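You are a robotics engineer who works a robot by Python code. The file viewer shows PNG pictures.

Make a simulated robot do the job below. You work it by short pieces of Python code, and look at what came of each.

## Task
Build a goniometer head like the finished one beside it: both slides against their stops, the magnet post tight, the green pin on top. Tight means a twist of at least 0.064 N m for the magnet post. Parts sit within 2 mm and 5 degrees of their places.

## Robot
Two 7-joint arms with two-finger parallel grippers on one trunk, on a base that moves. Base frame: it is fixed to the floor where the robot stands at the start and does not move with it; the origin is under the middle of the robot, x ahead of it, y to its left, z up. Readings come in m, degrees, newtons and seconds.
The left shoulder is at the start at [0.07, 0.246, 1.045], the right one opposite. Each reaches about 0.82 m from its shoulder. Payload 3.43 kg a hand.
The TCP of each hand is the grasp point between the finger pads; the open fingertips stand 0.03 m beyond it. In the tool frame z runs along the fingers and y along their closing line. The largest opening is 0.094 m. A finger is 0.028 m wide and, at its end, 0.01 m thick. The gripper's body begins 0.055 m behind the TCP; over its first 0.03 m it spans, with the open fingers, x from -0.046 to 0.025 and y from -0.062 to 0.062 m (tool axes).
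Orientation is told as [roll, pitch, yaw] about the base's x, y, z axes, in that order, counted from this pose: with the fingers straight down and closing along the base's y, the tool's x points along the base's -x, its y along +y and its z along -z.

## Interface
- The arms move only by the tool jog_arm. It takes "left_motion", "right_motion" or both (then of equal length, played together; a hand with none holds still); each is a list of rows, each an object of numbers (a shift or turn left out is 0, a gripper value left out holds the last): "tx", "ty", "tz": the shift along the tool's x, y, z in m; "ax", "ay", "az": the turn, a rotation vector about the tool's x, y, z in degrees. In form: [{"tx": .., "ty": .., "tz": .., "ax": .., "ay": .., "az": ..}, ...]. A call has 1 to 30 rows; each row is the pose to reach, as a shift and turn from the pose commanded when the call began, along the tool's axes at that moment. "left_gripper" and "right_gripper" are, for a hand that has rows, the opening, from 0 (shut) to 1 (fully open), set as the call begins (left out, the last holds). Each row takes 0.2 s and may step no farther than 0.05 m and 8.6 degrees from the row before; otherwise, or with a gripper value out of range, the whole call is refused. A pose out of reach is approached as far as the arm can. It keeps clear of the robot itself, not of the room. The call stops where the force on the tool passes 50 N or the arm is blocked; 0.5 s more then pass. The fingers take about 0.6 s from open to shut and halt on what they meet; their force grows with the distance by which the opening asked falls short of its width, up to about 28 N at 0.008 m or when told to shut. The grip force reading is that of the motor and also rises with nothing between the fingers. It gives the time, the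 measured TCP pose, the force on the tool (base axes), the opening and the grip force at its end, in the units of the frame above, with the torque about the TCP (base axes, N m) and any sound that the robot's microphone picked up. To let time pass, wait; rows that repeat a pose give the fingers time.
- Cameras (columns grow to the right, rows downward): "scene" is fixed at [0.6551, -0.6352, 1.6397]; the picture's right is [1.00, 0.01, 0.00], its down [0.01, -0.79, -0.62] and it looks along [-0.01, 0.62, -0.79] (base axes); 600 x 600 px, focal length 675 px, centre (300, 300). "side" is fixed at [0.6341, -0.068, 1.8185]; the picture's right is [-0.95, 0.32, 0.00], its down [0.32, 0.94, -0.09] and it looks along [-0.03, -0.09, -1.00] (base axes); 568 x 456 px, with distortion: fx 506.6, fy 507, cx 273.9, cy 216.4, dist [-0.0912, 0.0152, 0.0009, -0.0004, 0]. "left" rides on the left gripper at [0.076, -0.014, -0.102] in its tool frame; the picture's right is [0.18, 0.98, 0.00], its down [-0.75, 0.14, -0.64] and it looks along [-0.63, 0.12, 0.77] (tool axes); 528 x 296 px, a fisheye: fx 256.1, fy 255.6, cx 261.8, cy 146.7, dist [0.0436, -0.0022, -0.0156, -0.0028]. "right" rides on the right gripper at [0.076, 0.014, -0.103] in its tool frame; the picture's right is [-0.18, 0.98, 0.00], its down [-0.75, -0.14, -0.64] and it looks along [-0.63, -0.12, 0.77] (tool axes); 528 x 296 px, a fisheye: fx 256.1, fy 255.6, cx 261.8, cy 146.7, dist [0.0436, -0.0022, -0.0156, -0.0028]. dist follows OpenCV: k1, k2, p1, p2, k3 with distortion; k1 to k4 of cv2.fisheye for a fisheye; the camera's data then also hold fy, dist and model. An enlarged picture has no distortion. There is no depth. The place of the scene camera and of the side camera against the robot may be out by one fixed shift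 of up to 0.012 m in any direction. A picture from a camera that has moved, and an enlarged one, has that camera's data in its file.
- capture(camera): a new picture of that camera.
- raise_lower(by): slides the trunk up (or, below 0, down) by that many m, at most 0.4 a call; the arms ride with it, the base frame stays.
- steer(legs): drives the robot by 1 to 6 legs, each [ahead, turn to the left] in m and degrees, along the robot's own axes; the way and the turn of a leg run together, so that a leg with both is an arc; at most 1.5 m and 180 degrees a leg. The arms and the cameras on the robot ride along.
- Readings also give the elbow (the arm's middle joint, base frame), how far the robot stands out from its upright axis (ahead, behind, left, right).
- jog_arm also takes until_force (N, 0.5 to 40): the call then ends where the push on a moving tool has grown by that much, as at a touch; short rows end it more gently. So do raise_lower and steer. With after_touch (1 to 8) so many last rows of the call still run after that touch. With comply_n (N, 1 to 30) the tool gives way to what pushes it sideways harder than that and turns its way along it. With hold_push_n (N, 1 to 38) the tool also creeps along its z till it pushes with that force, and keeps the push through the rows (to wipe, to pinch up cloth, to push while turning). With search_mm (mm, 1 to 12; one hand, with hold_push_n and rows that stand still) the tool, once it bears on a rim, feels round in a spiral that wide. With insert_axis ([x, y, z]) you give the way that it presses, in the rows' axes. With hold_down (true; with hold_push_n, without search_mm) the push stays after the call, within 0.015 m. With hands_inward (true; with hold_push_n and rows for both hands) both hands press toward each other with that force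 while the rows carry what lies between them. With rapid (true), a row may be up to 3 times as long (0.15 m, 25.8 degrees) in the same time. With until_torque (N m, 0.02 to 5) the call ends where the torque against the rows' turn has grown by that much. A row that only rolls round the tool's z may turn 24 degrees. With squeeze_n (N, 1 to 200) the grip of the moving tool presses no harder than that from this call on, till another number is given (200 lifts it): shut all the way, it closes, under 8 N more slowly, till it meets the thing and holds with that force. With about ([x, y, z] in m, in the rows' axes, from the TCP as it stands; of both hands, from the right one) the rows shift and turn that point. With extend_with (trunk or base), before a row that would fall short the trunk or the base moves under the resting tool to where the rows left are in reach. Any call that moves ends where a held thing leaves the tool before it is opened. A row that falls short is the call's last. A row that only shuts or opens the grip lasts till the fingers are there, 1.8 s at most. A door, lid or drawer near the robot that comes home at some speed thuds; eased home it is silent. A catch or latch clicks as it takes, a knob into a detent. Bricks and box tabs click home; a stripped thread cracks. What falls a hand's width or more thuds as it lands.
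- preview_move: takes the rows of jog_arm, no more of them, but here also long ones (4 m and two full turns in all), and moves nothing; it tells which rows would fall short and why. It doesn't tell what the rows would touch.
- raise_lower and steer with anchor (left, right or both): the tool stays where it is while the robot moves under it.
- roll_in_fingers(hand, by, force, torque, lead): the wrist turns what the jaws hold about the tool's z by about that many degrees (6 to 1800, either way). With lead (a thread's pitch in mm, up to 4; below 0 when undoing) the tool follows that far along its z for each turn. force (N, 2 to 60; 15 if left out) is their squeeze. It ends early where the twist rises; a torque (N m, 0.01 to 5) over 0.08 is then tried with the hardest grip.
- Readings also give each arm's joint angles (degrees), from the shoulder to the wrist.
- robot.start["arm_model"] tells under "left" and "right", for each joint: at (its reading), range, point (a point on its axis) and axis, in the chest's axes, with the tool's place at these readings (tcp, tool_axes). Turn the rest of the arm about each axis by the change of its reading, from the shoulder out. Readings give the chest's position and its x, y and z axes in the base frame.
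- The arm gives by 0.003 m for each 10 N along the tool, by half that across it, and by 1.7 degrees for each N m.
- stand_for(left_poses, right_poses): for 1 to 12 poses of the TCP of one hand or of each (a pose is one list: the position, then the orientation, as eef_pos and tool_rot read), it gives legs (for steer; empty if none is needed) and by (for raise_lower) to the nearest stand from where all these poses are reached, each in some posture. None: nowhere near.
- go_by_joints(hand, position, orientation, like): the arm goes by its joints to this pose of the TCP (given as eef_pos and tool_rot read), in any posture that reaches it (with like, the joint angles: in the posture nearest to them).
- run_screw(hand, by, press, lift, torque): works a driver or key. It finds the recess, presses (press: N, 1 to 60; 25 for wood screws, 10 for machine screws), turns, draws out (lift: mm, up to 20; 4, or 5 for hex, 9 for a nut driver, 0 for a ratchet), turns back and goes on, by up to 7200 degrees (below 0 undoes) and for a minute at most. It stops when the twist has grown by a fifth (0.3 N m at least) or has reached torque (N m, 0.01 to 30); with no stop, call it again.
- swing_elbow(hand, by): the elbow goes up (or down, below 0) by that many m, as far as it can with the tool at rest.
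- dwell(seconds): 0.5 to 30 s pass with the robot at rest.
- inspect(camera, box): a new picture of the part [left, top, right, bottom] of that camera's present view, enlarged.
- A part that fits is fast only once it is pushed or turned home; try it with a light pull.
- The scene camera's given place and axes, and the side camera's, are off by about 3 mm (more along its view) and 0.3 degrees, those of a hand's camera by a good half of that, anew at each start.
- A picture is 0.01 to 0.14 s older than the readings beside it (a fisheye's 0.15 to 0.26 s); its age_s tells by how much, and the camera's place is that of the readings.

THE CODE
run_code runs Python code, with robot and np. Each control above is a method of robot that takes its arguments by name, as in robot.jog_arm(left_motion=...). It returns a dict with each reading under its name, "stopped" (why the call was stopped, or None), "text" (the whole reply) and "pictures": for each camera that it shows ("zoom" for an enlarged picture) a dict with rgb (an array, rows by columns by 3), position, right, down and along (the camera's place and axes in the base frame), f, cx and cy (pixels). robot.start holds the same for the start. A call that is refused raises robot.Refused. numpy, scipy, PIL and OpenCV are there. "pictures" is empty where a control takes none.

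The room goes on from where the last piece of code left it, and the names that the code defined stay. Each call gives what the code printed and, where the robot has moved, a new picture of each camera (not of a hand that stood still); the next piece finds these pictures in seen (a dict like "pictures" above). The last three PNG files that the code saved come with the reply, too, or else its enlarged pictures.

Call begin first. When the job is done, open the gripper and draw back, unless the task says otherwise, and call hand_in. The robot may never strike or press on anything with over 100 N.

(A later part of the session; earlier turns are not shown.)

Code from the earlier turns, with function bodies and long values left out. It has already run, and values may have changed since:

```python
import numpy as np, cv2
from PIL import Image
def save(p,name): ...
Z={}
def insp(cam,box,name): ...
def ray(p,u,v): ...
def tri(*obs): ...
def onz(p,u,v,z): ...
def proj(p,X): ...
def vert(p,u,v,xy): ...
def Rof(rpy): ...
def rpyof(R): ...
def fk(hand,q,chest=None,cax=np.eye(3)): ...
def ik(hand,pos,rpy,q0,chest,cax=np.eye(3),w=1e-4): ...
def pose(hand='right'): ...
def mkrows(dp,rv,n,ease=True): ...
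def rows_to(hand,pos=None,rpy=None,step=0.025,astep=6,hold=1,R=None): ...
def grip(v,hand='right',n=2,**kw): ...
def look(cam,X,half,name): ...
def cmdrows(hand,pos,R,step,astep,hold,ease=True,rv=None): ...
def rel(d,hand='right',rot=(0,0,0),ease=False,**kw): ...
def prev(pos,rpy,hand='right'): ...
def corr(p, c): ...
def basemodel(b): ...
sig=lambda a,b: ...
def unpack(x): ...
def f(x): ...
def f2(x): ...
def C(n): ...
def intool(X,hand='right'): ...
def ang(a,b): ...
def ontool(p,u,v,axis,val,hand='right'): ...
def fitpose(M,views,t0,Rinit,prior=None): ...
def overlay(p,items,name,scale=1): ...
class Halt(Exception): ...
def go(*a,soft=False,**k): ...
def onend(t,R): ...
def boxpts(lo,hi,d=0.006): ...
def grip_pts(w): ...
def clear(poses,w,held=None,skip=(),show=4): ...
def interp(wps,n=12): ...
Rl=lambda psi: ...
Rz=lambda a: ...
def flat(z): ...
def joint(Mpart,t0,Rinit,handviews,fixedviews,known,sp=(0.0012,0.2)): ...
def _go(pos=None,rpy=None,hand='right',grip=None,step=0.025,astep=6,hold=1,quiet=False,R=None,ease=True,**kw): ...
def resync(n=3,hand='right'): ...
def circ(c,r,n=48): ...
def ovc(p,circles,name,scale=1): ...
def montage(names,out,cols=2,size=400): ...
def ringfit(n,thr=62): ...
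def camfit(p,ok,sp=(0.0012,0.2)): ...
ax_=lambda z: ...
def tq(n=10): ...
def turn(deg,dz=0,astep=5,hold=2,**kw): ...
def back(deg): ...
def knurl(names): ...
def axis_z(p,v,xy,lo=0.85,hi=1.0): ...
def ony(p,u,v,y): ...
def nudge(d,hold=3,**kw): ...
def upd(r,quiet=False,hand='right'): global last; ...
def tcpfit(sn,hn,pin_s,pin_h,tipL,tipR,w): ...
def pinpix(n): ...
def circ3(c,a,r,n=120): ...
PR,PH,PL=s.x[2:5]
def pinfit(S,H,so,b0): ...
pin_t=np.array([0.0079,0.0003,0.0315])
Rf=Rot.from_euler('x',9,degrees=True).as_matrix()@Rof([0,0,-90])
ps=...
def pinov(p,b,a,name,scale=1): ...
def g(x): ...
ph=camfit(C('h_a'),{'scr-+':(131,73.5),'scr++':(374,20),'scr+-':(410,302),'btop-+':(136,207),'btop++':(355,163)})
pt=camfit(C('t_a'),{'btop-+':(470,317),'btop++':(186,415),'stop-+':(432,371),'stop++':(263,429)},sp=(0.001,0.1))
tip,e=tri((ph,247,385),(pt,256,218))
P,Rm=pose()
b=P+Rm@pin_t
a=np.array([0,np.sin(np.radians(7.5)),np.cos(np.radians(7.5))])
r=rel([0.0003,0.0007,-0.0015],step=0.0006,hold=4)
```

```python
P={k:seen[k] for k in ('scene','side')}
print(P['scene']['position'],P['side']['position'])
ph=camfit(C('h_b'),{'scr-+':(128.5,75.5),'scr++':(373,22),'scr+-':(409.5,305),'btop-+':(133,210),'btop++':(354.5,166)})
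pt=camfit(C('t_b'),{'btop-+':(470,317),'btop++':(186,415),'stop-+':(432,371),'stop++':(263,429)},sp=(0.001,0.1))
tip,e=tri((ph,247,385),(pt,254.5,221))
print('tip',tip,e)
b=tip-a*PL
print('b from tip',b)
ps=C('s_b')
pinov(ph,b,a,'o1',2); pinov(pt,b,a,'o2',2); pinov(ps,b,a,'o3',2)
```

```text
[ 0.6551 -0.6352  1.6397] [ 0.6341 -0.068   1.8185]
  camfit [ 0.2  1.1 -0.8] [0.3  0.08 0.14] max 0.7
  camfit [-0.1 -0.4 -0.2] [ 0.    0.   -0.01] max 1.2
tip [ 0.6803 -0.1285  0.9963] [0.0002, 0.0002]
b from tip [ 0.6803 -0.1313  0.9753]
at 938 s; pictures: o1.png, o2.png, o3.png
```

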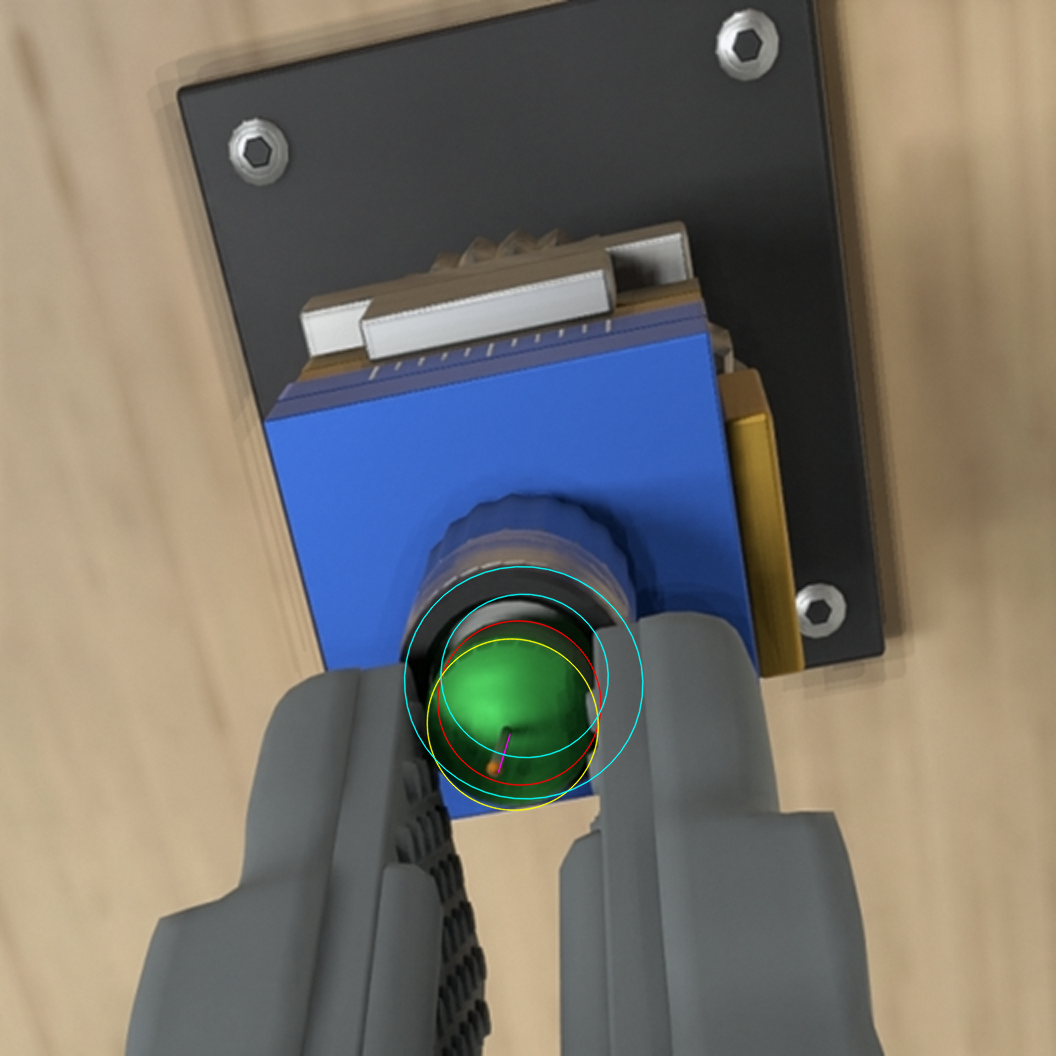

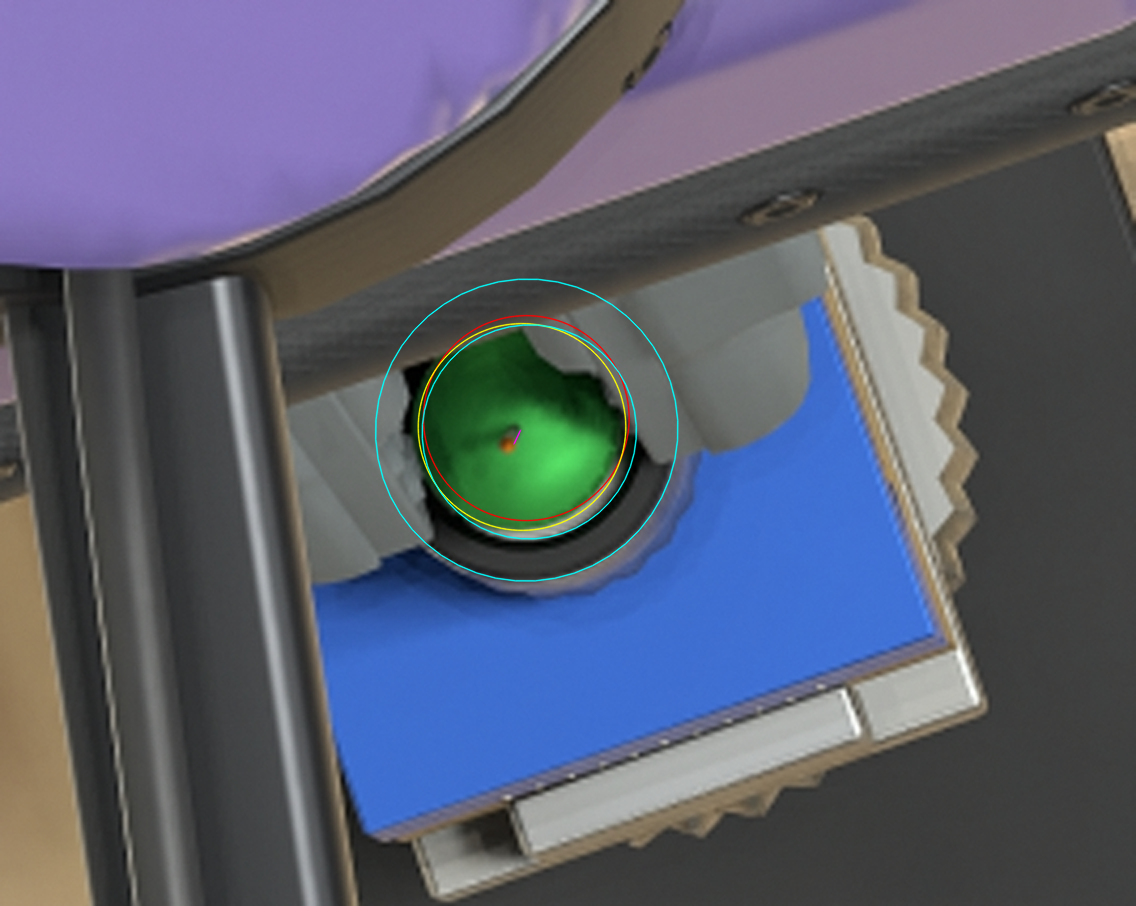

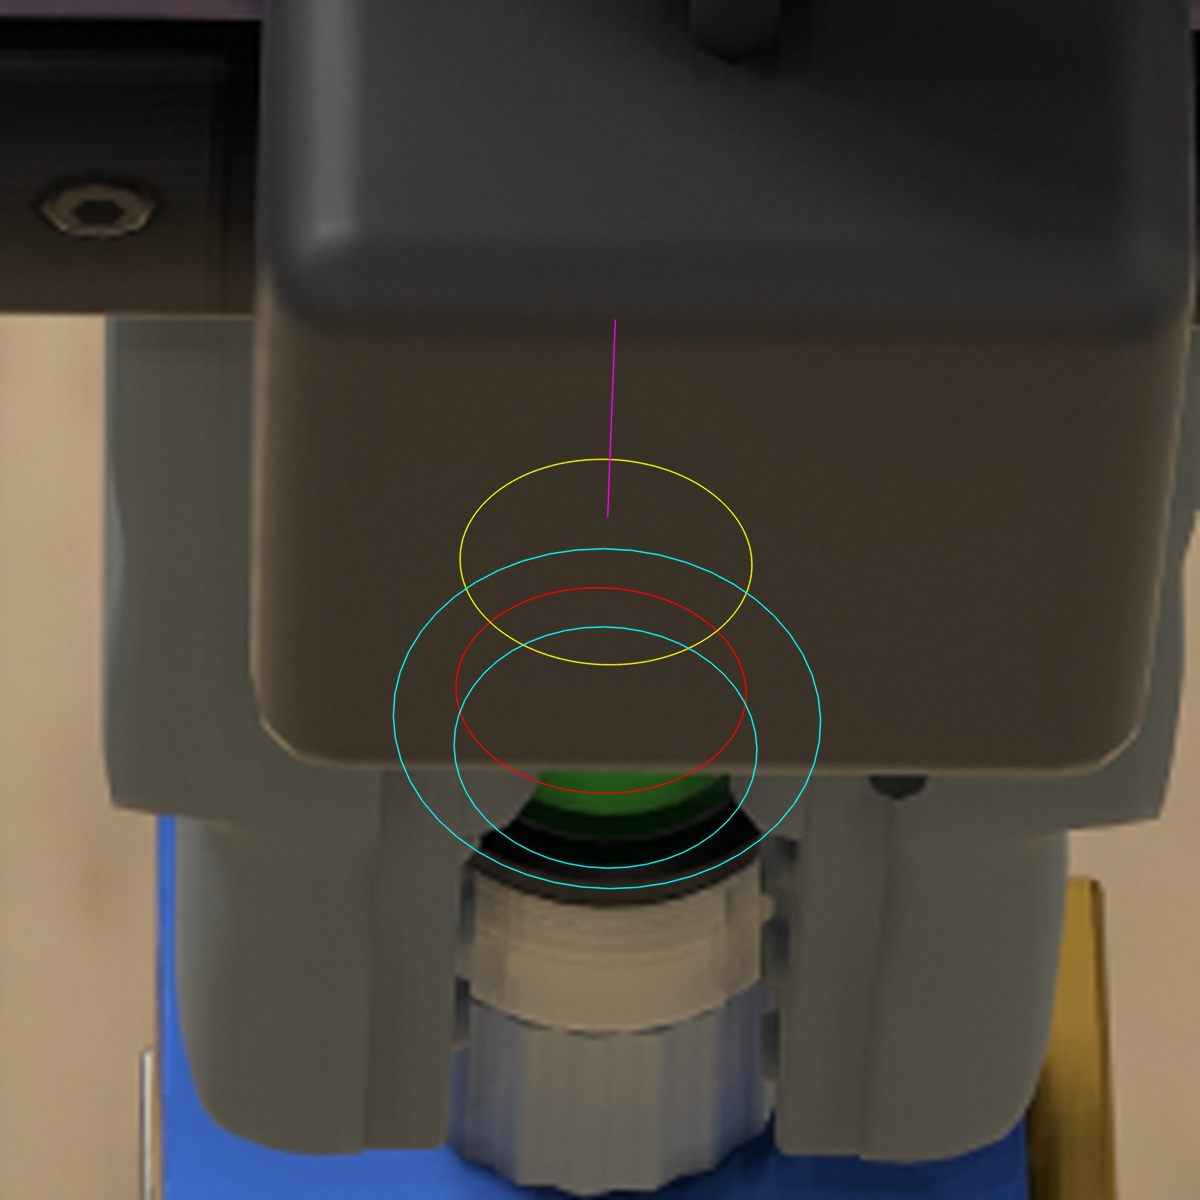

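```python
r=rel([-0.0001,0.0005,-0.0009],step=0.0004,hold=4,until_force=2.5,soft=True)
print(r['stopped'])
tq(3)
insp('right',[200,15,320,135],'h_c')
insp('scene',[305,285,345,325],'s_c')
insp('side',[218,221,256,251],'t_c')
```

```text
t=939.4 pos=[0.6803, -0.1419, 1.0017] rot=[-0.1, 8.8, -90.1] F=[1.1, 0.9, 0.0] Fm=[-0.25, -0.3, -0.03] T=[-0.01, -0.01, 0.0] w=0.0117 g=0.9
   meas-cmd mm [-0.2 -0.1 -0.6] deg [-0.2   0.1  -0.08]
None
  mean T [0.007 0.007 0.   ] +- 0.005 F [-0.3 -0.2  0.1]
at 941 s; pictures: scene, side, h_c.png, s_c.png, t_c.png
```

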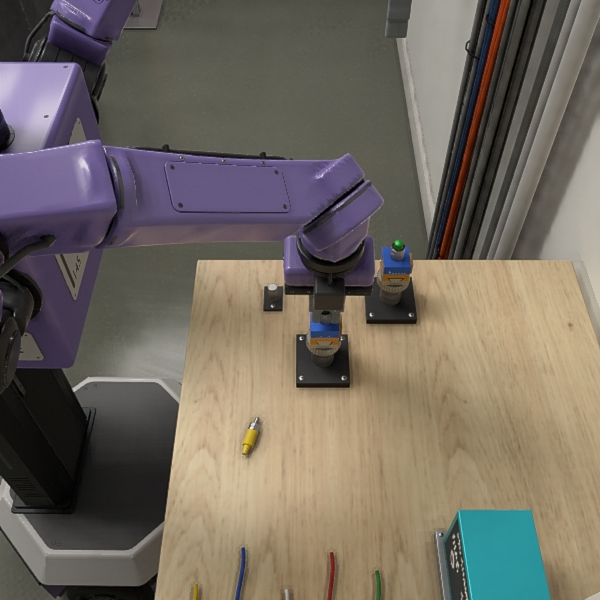

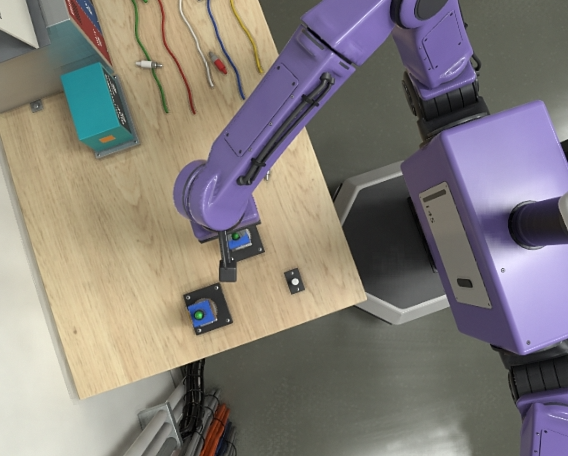

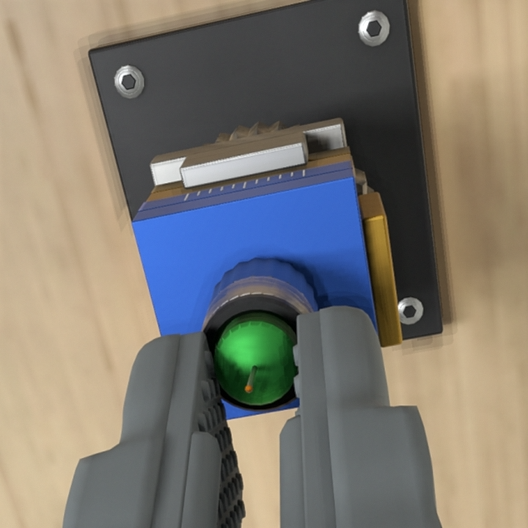

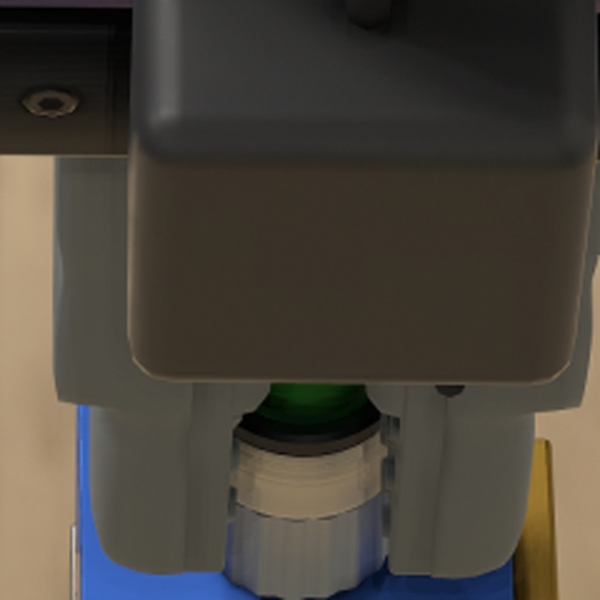

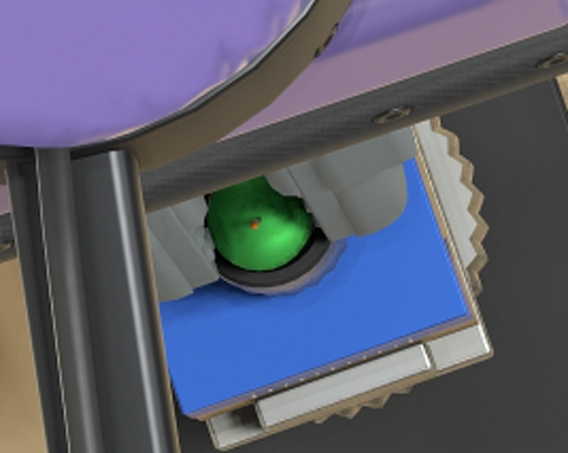

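```python
grip(0.2,n=4)
grip(0.3,n=4)
insp('right',[200,15,320,135],'h_d')
insp('scene',[305,285,345,325],'s_d')
insp('side',[218,221,256,251],'t_d')
print(pose())
```

```text
t=942.1 pos=[0.6804, -0.1418, 1.0016] rot=[-0.1, 8.8, -90.1] F=[-0.2, -0.5, 0.2] Fm=[0.08, -0.04, -0.04] T=[0.02, -0.02, -0.03] w=0.019 g=0.2
t=943.3 pos=[0.6805, -0.1418, 1.0014] rot=[0.0, 8.6, -90.1] F=[-0.9, 0.0, -0.8] Fm=[-0.2, 0.03, 0.1] T=[0.03, 0.02, 0.01] w=0.0278 g=0.0
(array([ 0.6805, -0.1418,  1.0014]), array([[ 0.0017,  1.    ,  0.0003],
       [ 0.9888, -0.0017,  0.1495],
       [ 0.1495, -0.    , -0.9888]]))
at 943 s; pictures: scene, right, side, h_d.png, s_d.png, t_d.png
```

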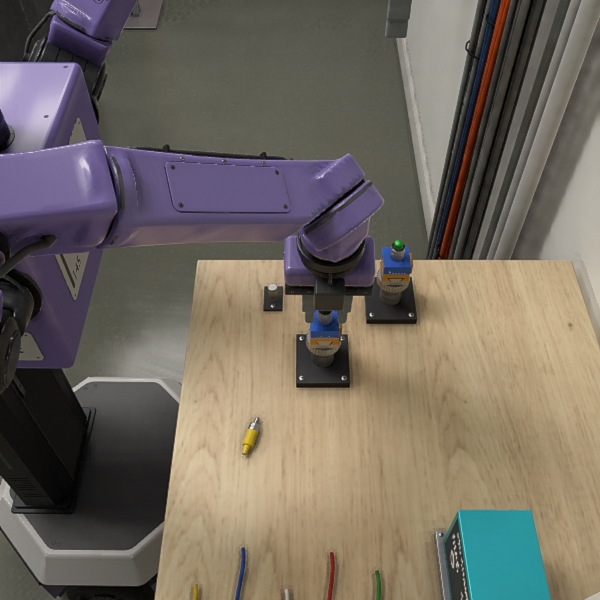

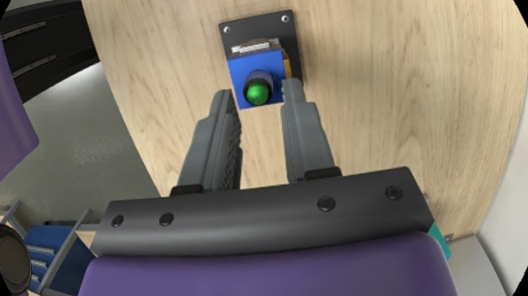

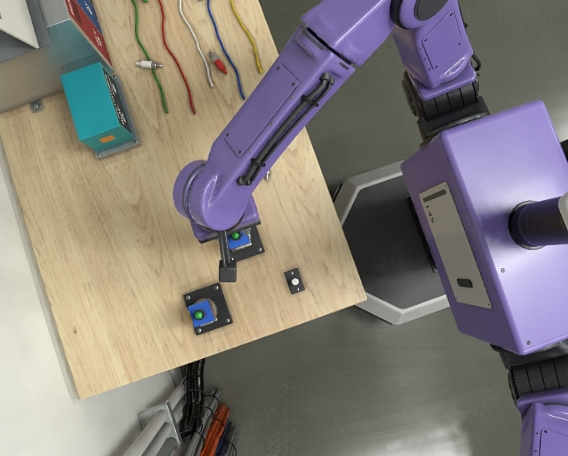

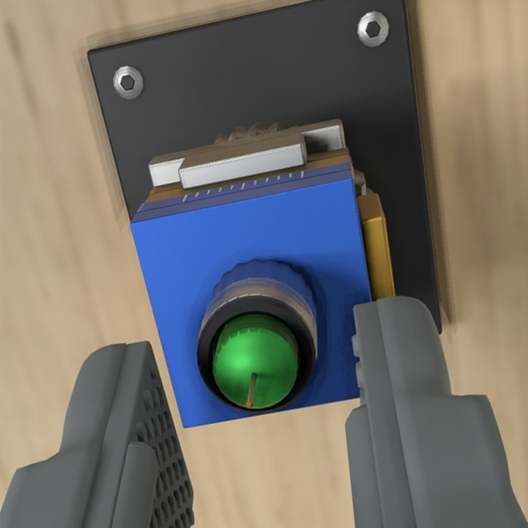

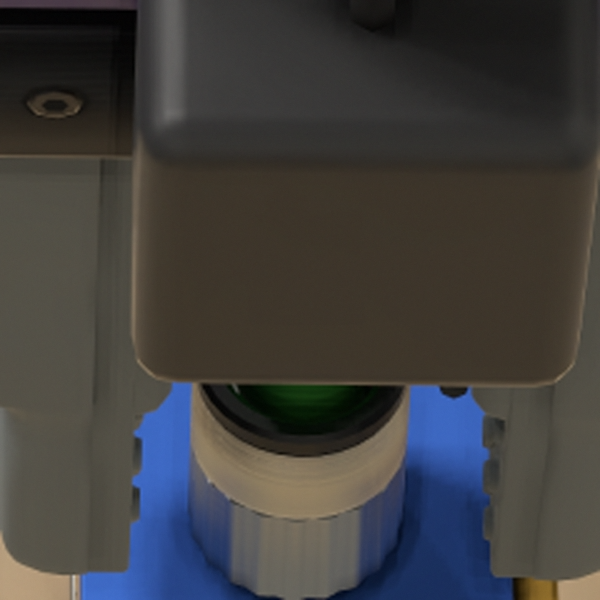

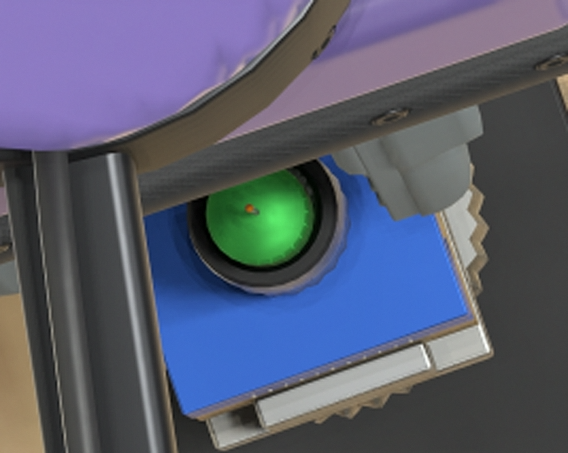

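```python
rel([0,0,0.06],step=0.005,hold=1)
rel([-0.08,-0.0,0.02],step=0.012,hold=3)
insp('scene',[295,295,355,355],'s_e')
insp('scene',[368,230,428,290],'s_pat')
insp('side',[218,221,256,251],'t_e')
```

```text
t=946.3 pos=[0.6801, -0.1411, 1.0618] rot=[-0.2, 8.9, -90.1] F=[-0.3, -0.1, 0.3] Fm=None T=[0.03, 0.02, -0.01] w=0.0278 g=0.0
   meas-cmd mm [-0.4  0.7 -0.5] deg [-0.1   0.2  -0.07]
t=948.3 pos=[0.5993, -0.1418, 1.0836] rot=[0.1, 8.7, -90.0] F=[0.4, -0.1, 0.2] Fm=[-0.58, -0.09, 0.06] T=[0.01, -0.03, 0.02] w=0.0278 g=0.1
   meas-cmd mm [-1.2  0.   1.3] deg [-0.3  -0.1  -0.02]
at 948 s; pictures: scene, right, side, s_e.png, s_pat.png, t_e.png
```

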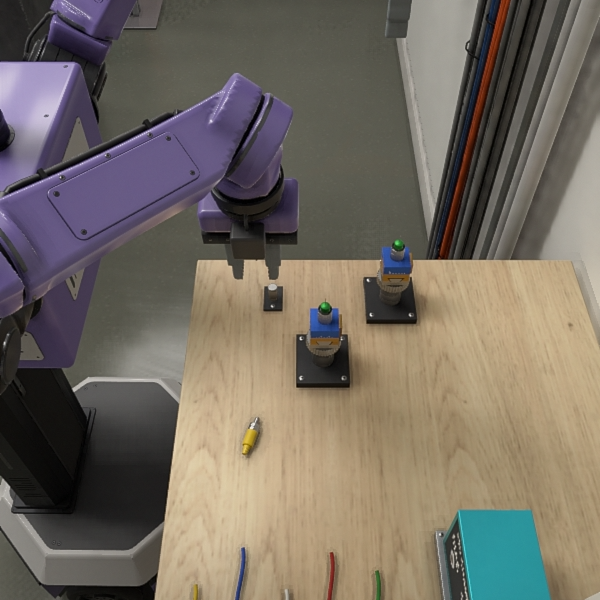

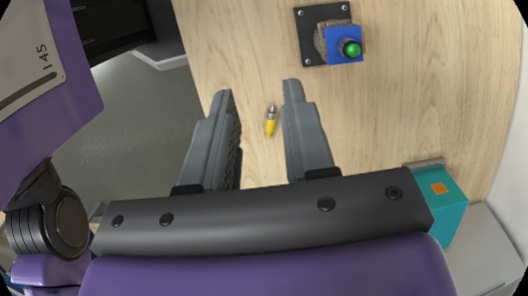

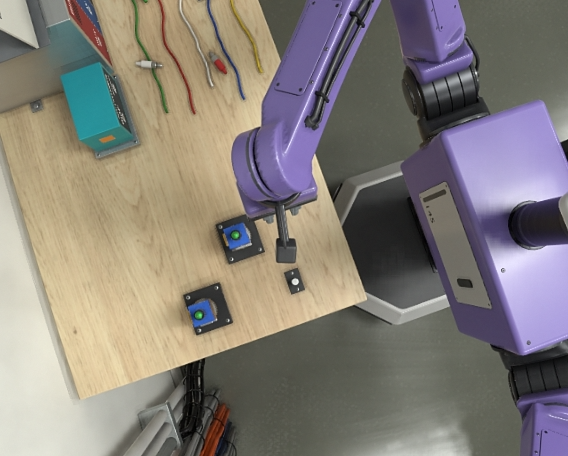

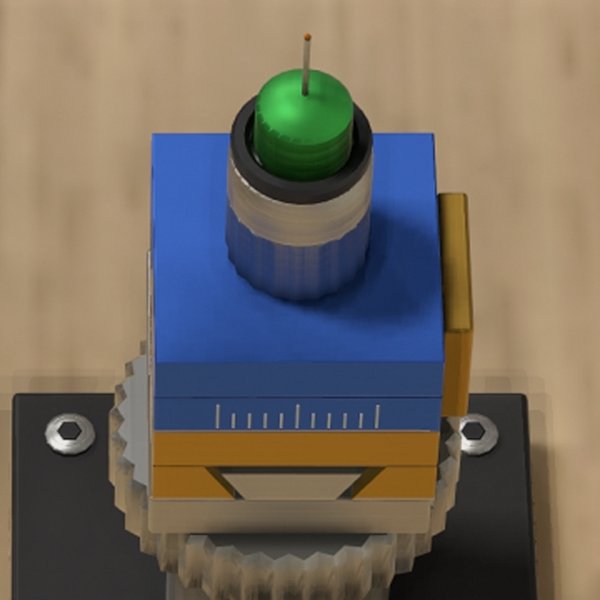

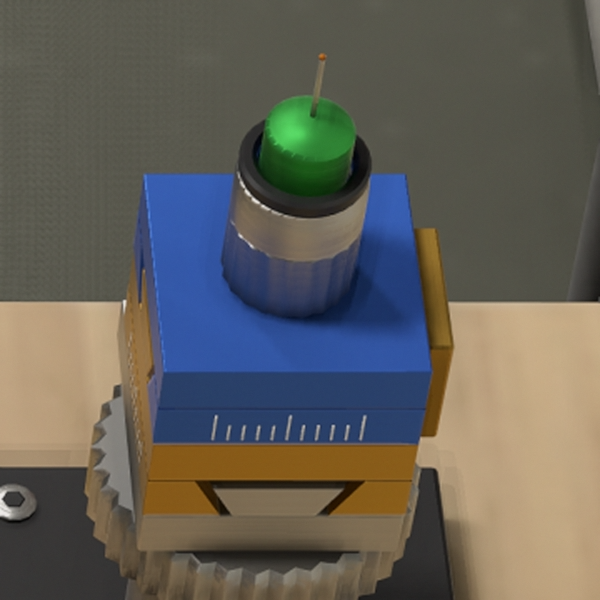

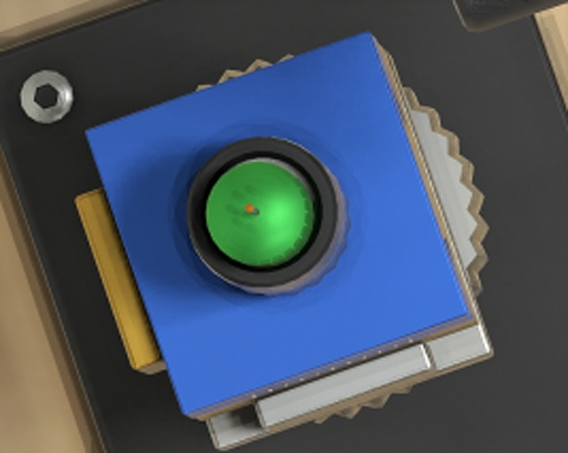

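```python
grip(0.0,n=4)
go([0.6803,-0.185,1.07],R=Rf,step=0.012,hold=1)
go([0.6803,-0.180,0.9590],R=Rf,step=0.006,hold=3)
go([0.6803,-0.1725,0.9590],R=Rf,step=0.001,hold=3,until_force=2.5,soft=True)
look('right',np.array([0.6803,-0.145,0.945]),60,'h_f')
insp('side',[218,209,268,249],'t_f')
```

```text
t=949.5 pos=[0.5988, -0.1419, 1.0834] rot=[0.1, 8.7, -90.0] F=[0.5, 0.0, -0.1] Fm=[-0.05, 0.07, 0.04] T=[0.0, 0.01, 0.01] w=0.0 g=21.9
t=951.6 pos=[0.6795, -0.1855, 1.0694] rot=[0.0, 8.7, -90.0] F=[0.0, -0.1, -0.7] Fm=None T=[-0.02, 0.02, 0.0] w=0.0 g=21.7
   meas-cmd mm [-0.8 -0.5 -0.6] deg [-0.3  0.  -0. ]
t=956.1 pos=[0.6804, -0.1805, 0.96] rot=[0.1, 8.7, -90.0] F=[0.6, -0.1, -0.9] Fm=[-0.07, 0.15, -0.29] T=[0.0, -0.01, 0.02] w=0.0 g=22.0
   meas-cmd mm [ 0.1 -0.5  1. ] deg [-0.3  -0.1  -0.02]
t=958.5 pos=[0.6805, -0.1732, 0.9585] rot=[0.1, 8.7, -90.0] F=[0.3, -0.7, -0.1] Fm=[0.05, 0.35, -0.05] T=[0.0, 0.01, -0.01] w=0.0 g=22.0
   meas-cmd mm [ 0.2 -0.7 -0.5] deg [-0.3  -0.1  -0.02]
at 959 s; pictures: scene, right, side, h_f.png, t_f.png
```

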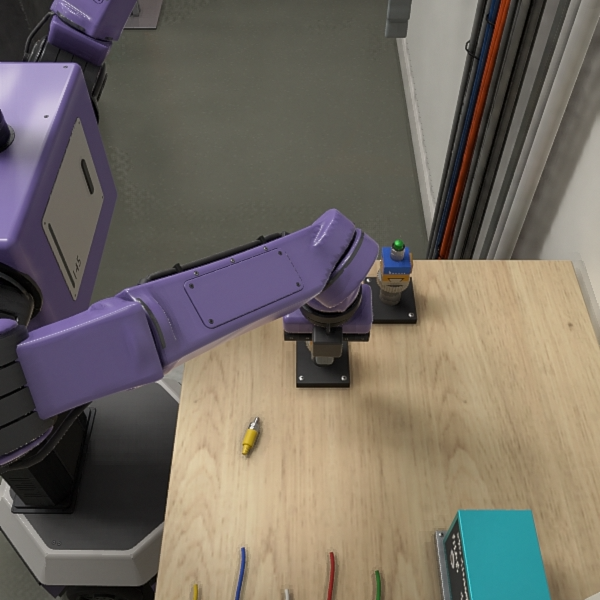

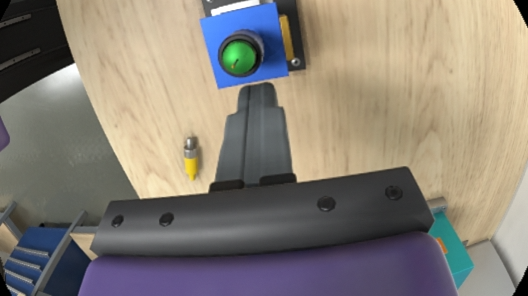

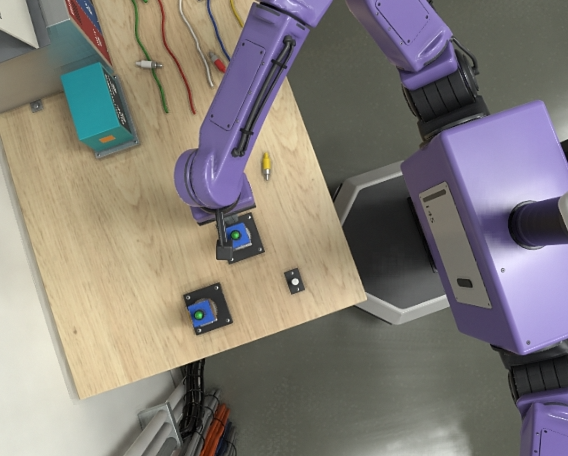

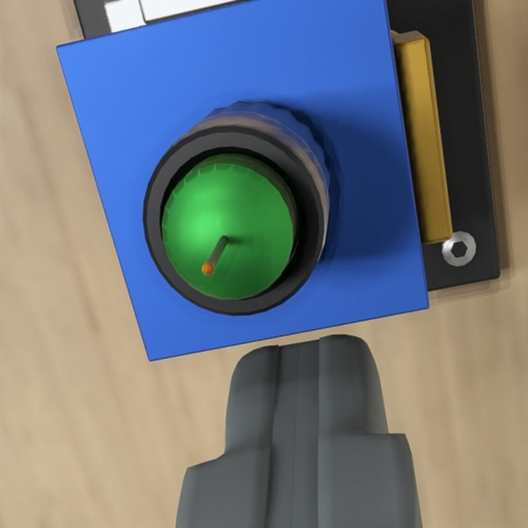

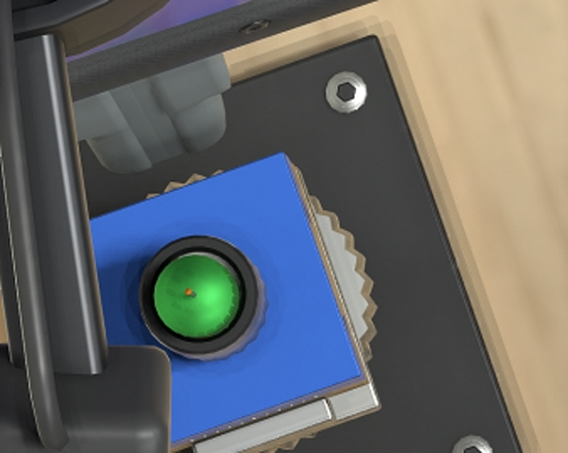

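```python
r=rel([0,0.004,0],step=0.0006,hold=2,until_force=2.5,soft=True); print(r['stopped'])
insp('side',[218,221,256,251],'t_g0')
if r['stopped'] is None:
    r=rel([0,0.004,0],step=0.0002,hold=3,until_force=2.0,soft=True); print(r['stopped'])
tq(3)
insp('side',[218,221,256,251],'t_g')
look('right',np.array([0.6803,-0.135,0.945]),60,'h_g')
```

```text
t=960.5 pos=[0.6812, -0.1684, 0.9582] rot=[0.1, 8.7, -90.0] F=[0.0, 0.1, 0.2] Fm=[0.41, 0.44, 0.04] T=[-0.01, 0.02, -0.02] w=0.0 g=22.3
   meas-cmd mm [ 0.9  0.1 -0.8] deg [-0.3  -0.1  -0.02]
None
t=964.1 pos=[0.6802, -0.1656, 0.9587] rot=[0.1, 8.7, -90.0] F=[-1.1, -2.0, 0.2] Fm=None T=[-0.06, 0.01, 0.03] w=0.0 g=21.9
   | stopped in row 15 (right hand): the force on the tool changed by as much as was asked; the commanded pose now lies on the row's line, as far along as the tool got
   CMD on line [ 0.6803 -0.1656  0.959 ]
stopped in row 15 (right hand): the force on the tool changed by as much as was asked; the commanded pose now lies on the row's line, as far along as the tool got
  mean T [-0.073 -0.017  0.013] +- 0.007 F [-0.  -3.2  0. ]
at 966 s; pictures: scene, right, side, t_g0.png, t_g.png, h_g.png
```

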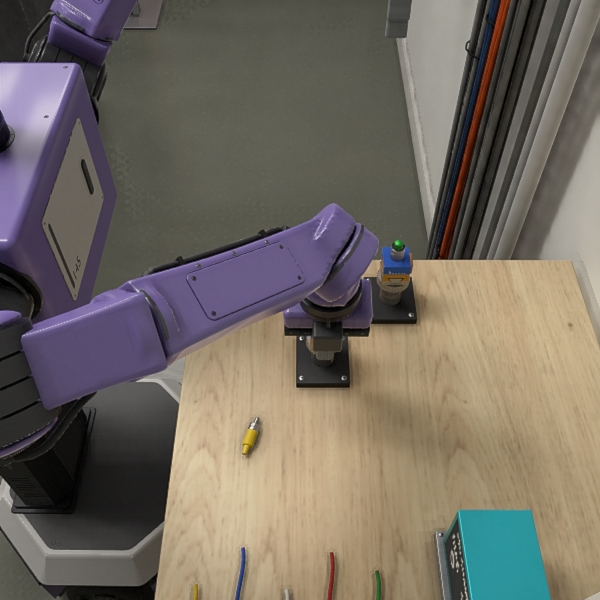

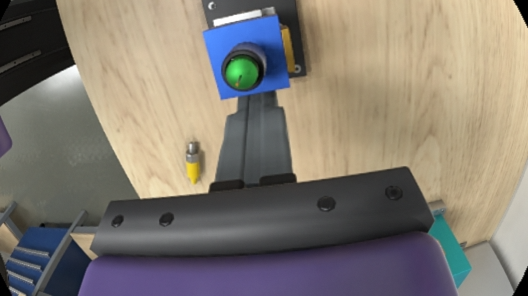

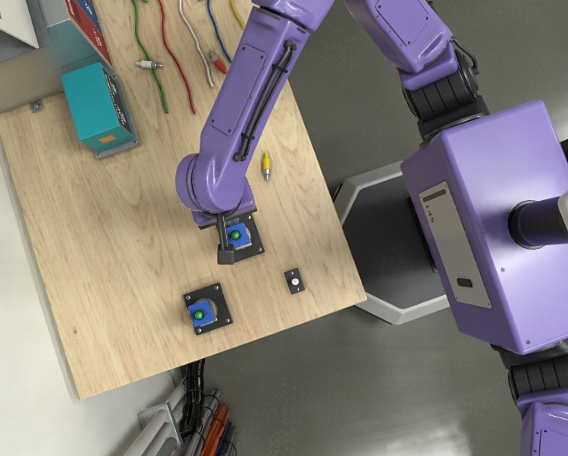

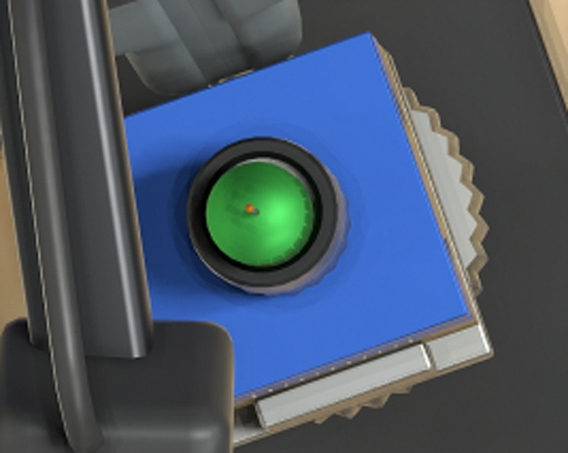

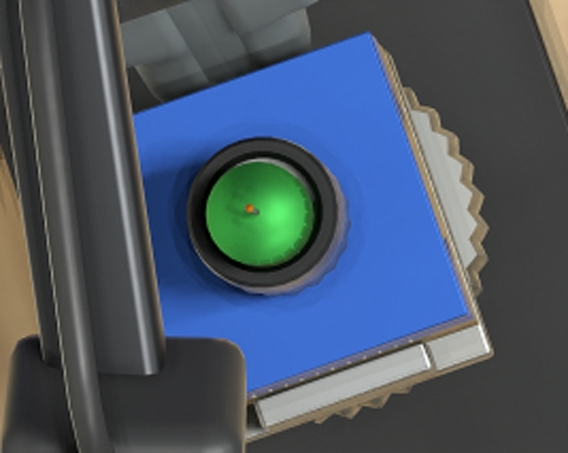

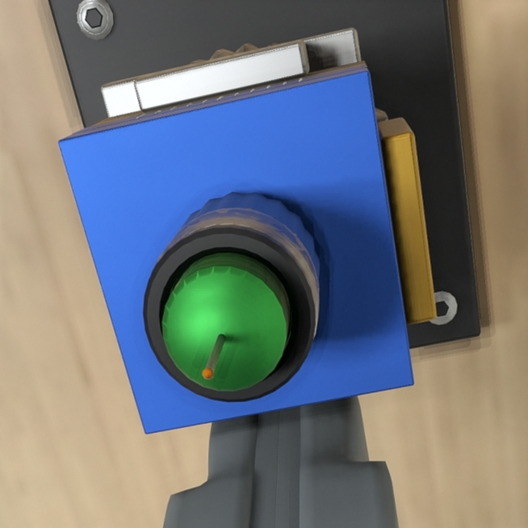

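```python
def shift(n0,n1,box):
    l,t,r_,b_=box
    A=cv2.cvtColor(Z[n0]['rgb'],cv2.COLOR_RGB2GRAY).astype(np.float32); B=cv2.cvtColor(Z[n1]['rgb'],cv2.COLOR_RGB2GRAY).astype(np.float32)
    T=A[t:b_,l:r_]; m=8
    S=B[t-m:b_+m,l-m:r_+m]
    s=4
    T=cv2.resize(T,None,fx=s,fy=s,interpolation=cv2.INTER_CUBIC); S=cv2.resize(S,None,fx=s,fy=s,interpolation=cv2.INTER_CUBIC)
    res=cv2.matchTemplate(S,T,cv2.TM_CCOEFF_NORMED); _,mx,_,loc=cv2.minMaxLoc(res)
    return (loc[0]/s-m,loc[1]/s-m,round(mx,3))
for n in ['t_b','t_c','t_d','t_e','t_g0','t_g']:
    print(n,'post',shift('t_a',n,[225,272,320,300]),'bluecorner',shift('t_a',n,[440,290,472,322]),'stop',shift('t_a',n,[420,345,500,375]))
ims=[cv2.resize(Z[n]['rgb'][280:380,410:510],None,fx=5,fy=5,interpolation=cv2.INTER_CUBIC) for n in ['t_a','t_e','t_g']]
Image.fromarray(np.hstack(ims)).save('cmp.png')
```

```text
t_b post (0.0, 0.0, 0.999) bluecorner (0.0, 0.0, 0.997) stop (0.0, 0.0, 1.0)
t_c post (-0.25, -2.5, 0.951) bluecorner (-0.75, -2.75, 0.92) stop (0.0, 0.0, 1.0)
t_d post (0.0, -2.75, 0.985) bluecorner (-0.75, -2.75, 0.919) stop (0.0, 0.0, 1.0)
t_e post (0.0, -2.75, 0.984) bluecorner (-0.75, -2.75, 0.919) stop (0.0, 0.0, 1.0)
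t_g0 post (0.0, -2.75, 0.985) bluecorner (-0.75, -2.75, 0.919) stop (0.0, 0.0, 1.0)
t_g post (0.0, -2.75, 0.987) bluecorner (-0.75, -2.75, 0.922) stop (0.0, 0.0, 1.0)
at 966 s; pictures: cmp.png
```

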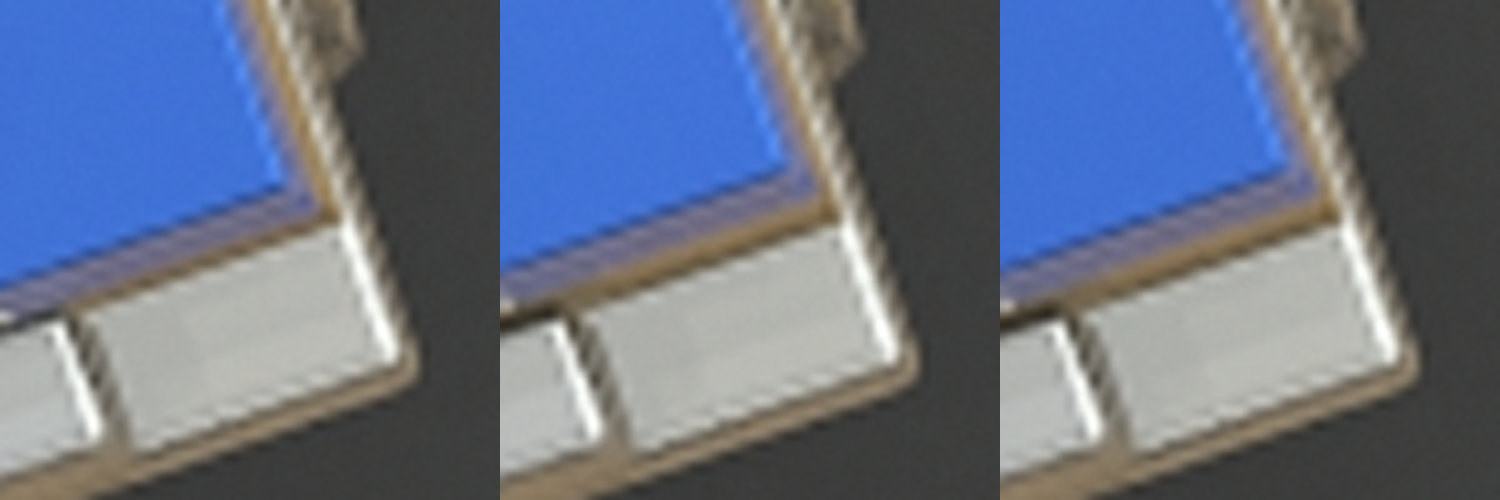

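```python
rel([0,-0.003,0],step=0.0005,hold=1)
rel([0,-0.015,0],step=0.003,hold=1)
rel([0,0,0.075],step=0.008,hold=1)
grip(0.5,n=3)
go([0.6900,-0.165,1.04],R=Rf,step=0.005,hold=3)
look('right',np.array([0.690,-0.131,0.95]),40,'h_h')
```

```text
t=967.1 pos=[0.6799, -0.1693, 0.958] rot=[0.0, 8.8, -90.0] F=[-0.8, 0.1, -0.7] Fm=None T=[0.01, -0.01, 0.01] w=0.0 g=20.9
   meas-cmd mm [-0.4 -0.7 -1. ] deg [-0.2  0.  -0. ]
t=968.6 pos=[0.6802, -0.1842, 0.9589] rot=[0.0, 8.9, -90.0] F=[-1.0, 0.3, 0.8] Fm=None T=[0.0, 0.0, -0.01] w=0.0 g=22.0
   meas-cmd mm [-0.1 -0.6 -0.1] deg [-0.1  0.  -0. ]
t=971.0 pos=[0.6817, -0.1854, 1.0345] rot=[0.0, 8.8, -90.0] F=[0.2, 1.4, -0.1] Fm=None T=[-0.04, 0.03, -0.01] w=0.0 g=22.4
   meas-cmd mm [ 1.4 -1.8  0.5] deg [-0.2  0.  -0. ]
t=972.2 pos=[0.6816, -0.1854, 1.0344] rot=[0.0, 8.8, -90.0] F=[0.1, 0.3, 0.2] Fm=[-0.37, 0.14, -0.07] T=[0.01, -0.01, 0.0] w=0.0474 g=0.0
t=973.9 pos=[0.6911, -0.1664, 1.0403] rot=[0.0, 8.8, -90.0] F=[-0.6, 0.2, 1.0] Fm=[0.31, 0.31, -0.03] T=[0.01, -0.01, 0.02] w=0.0474 g=0.1
   meas-cmd mm [ 1.1 -1.4  0.3] deg [-0.2  0.  -0. ]
at 974 s; pictures: scene, right, side, h_h.png
```

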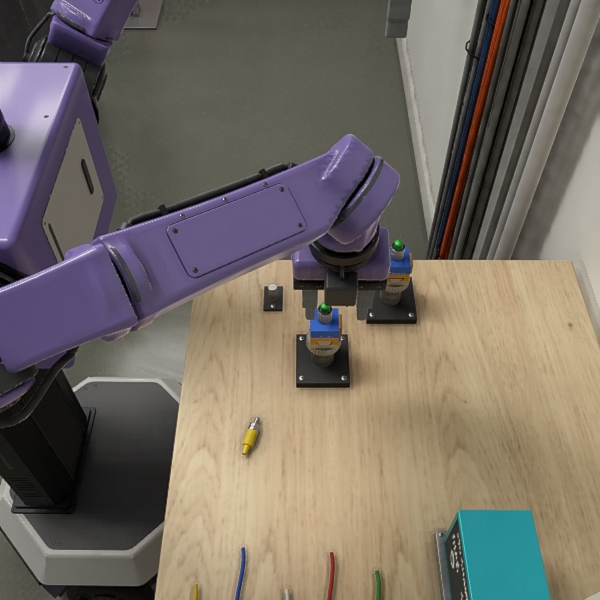

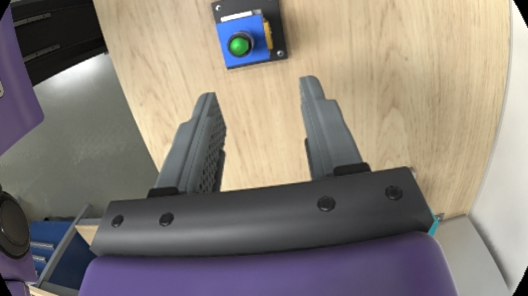

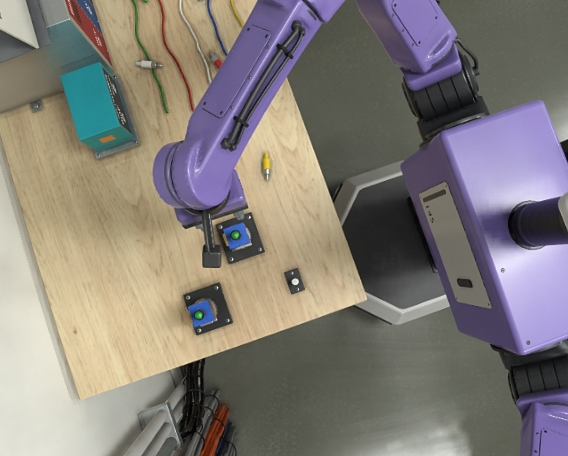

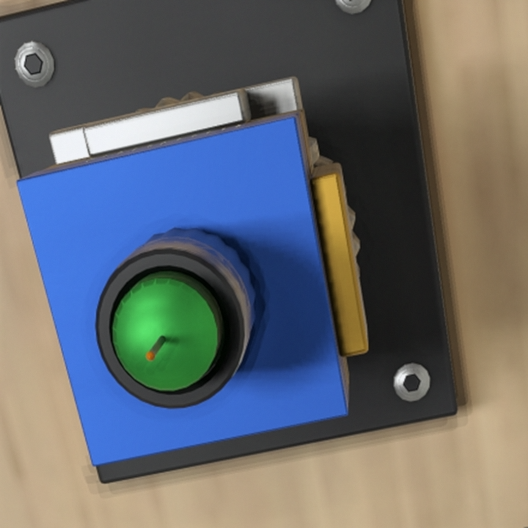

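```python
rel([0,-0.02,0.06],step=0.01,hold=1)
go([0.58,-0.27,1.13],R=Rf,step=0.015,hold=2)
grip(1.0,n=4)
upd(robot.dwell(seconds=3))
insp('scene',[295,295,355,355],'s_z')
insp('scene',[368,230,428,290],'s_pz')
insp('side',[218,221,256,251],'t_z')
insp('side',[183,300,221,330],'t_pz')
for n in ['s_z','s_pz','t_z','t_pz']:
    im=Z[n]['rgb'].astype(int)
montage(['s_z','s_pz','t_z','t_pz'],'final.png',2,600)
```

```text
t=975.8 pos=[0.6906, -0.1859, 1.1013] rot=[0.0, 8.8, -90.0] F=[0.4, 0.4, -0.6] Fm=None T=[-0.02, 0.01, 0.02] w=0.0474 g=0.1
   meas-cmd mm [ 0.6 -0.9  1.3] deg [-0.2  0.  -0. ]
t=977.9 pos=[0.6074, -0.25, 1.1237] rot=[0.1, 8.8, -90.0] F=[0.9, -0.5, -0.1] Fm=None T=[-0.01, 0.01, -0.01] w=0.0474 g=0.0
   | right hand out of reach, approached as far as the arm can: row 8 (row 8: joint 1, 7 at its end (1 is at the shoulder); short by 0.014 m and 0.0 degrees)
   meas-cmd mm [27.4 20.  -6.3] deg [-0.2  -0.1  -0.02]
t=979.2 pos=[0.607, -0.2503, 1.1235] rot=[0.0, 8.8, -90.0] F=[-0.4, 0.0, -0.7] Fm=[-0.14, -0.23, -0.02] T=[0.02, 0.05, -0.03] w=0.0941 g=0.1
t=982.2 pos=[0.6071, -0.2502, 1.1234] rot=[0.0, 8.8, -90.0] F=[0.7, -0.9, 0.7] Fm=[0.08, 0.03, 0.12] T=[0.0, 0.0, 0.0] w=0.0941 g=0.1
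at 982 s; pictures: scene, right, side, t_z.png, t_pz.png, final.png.png
```

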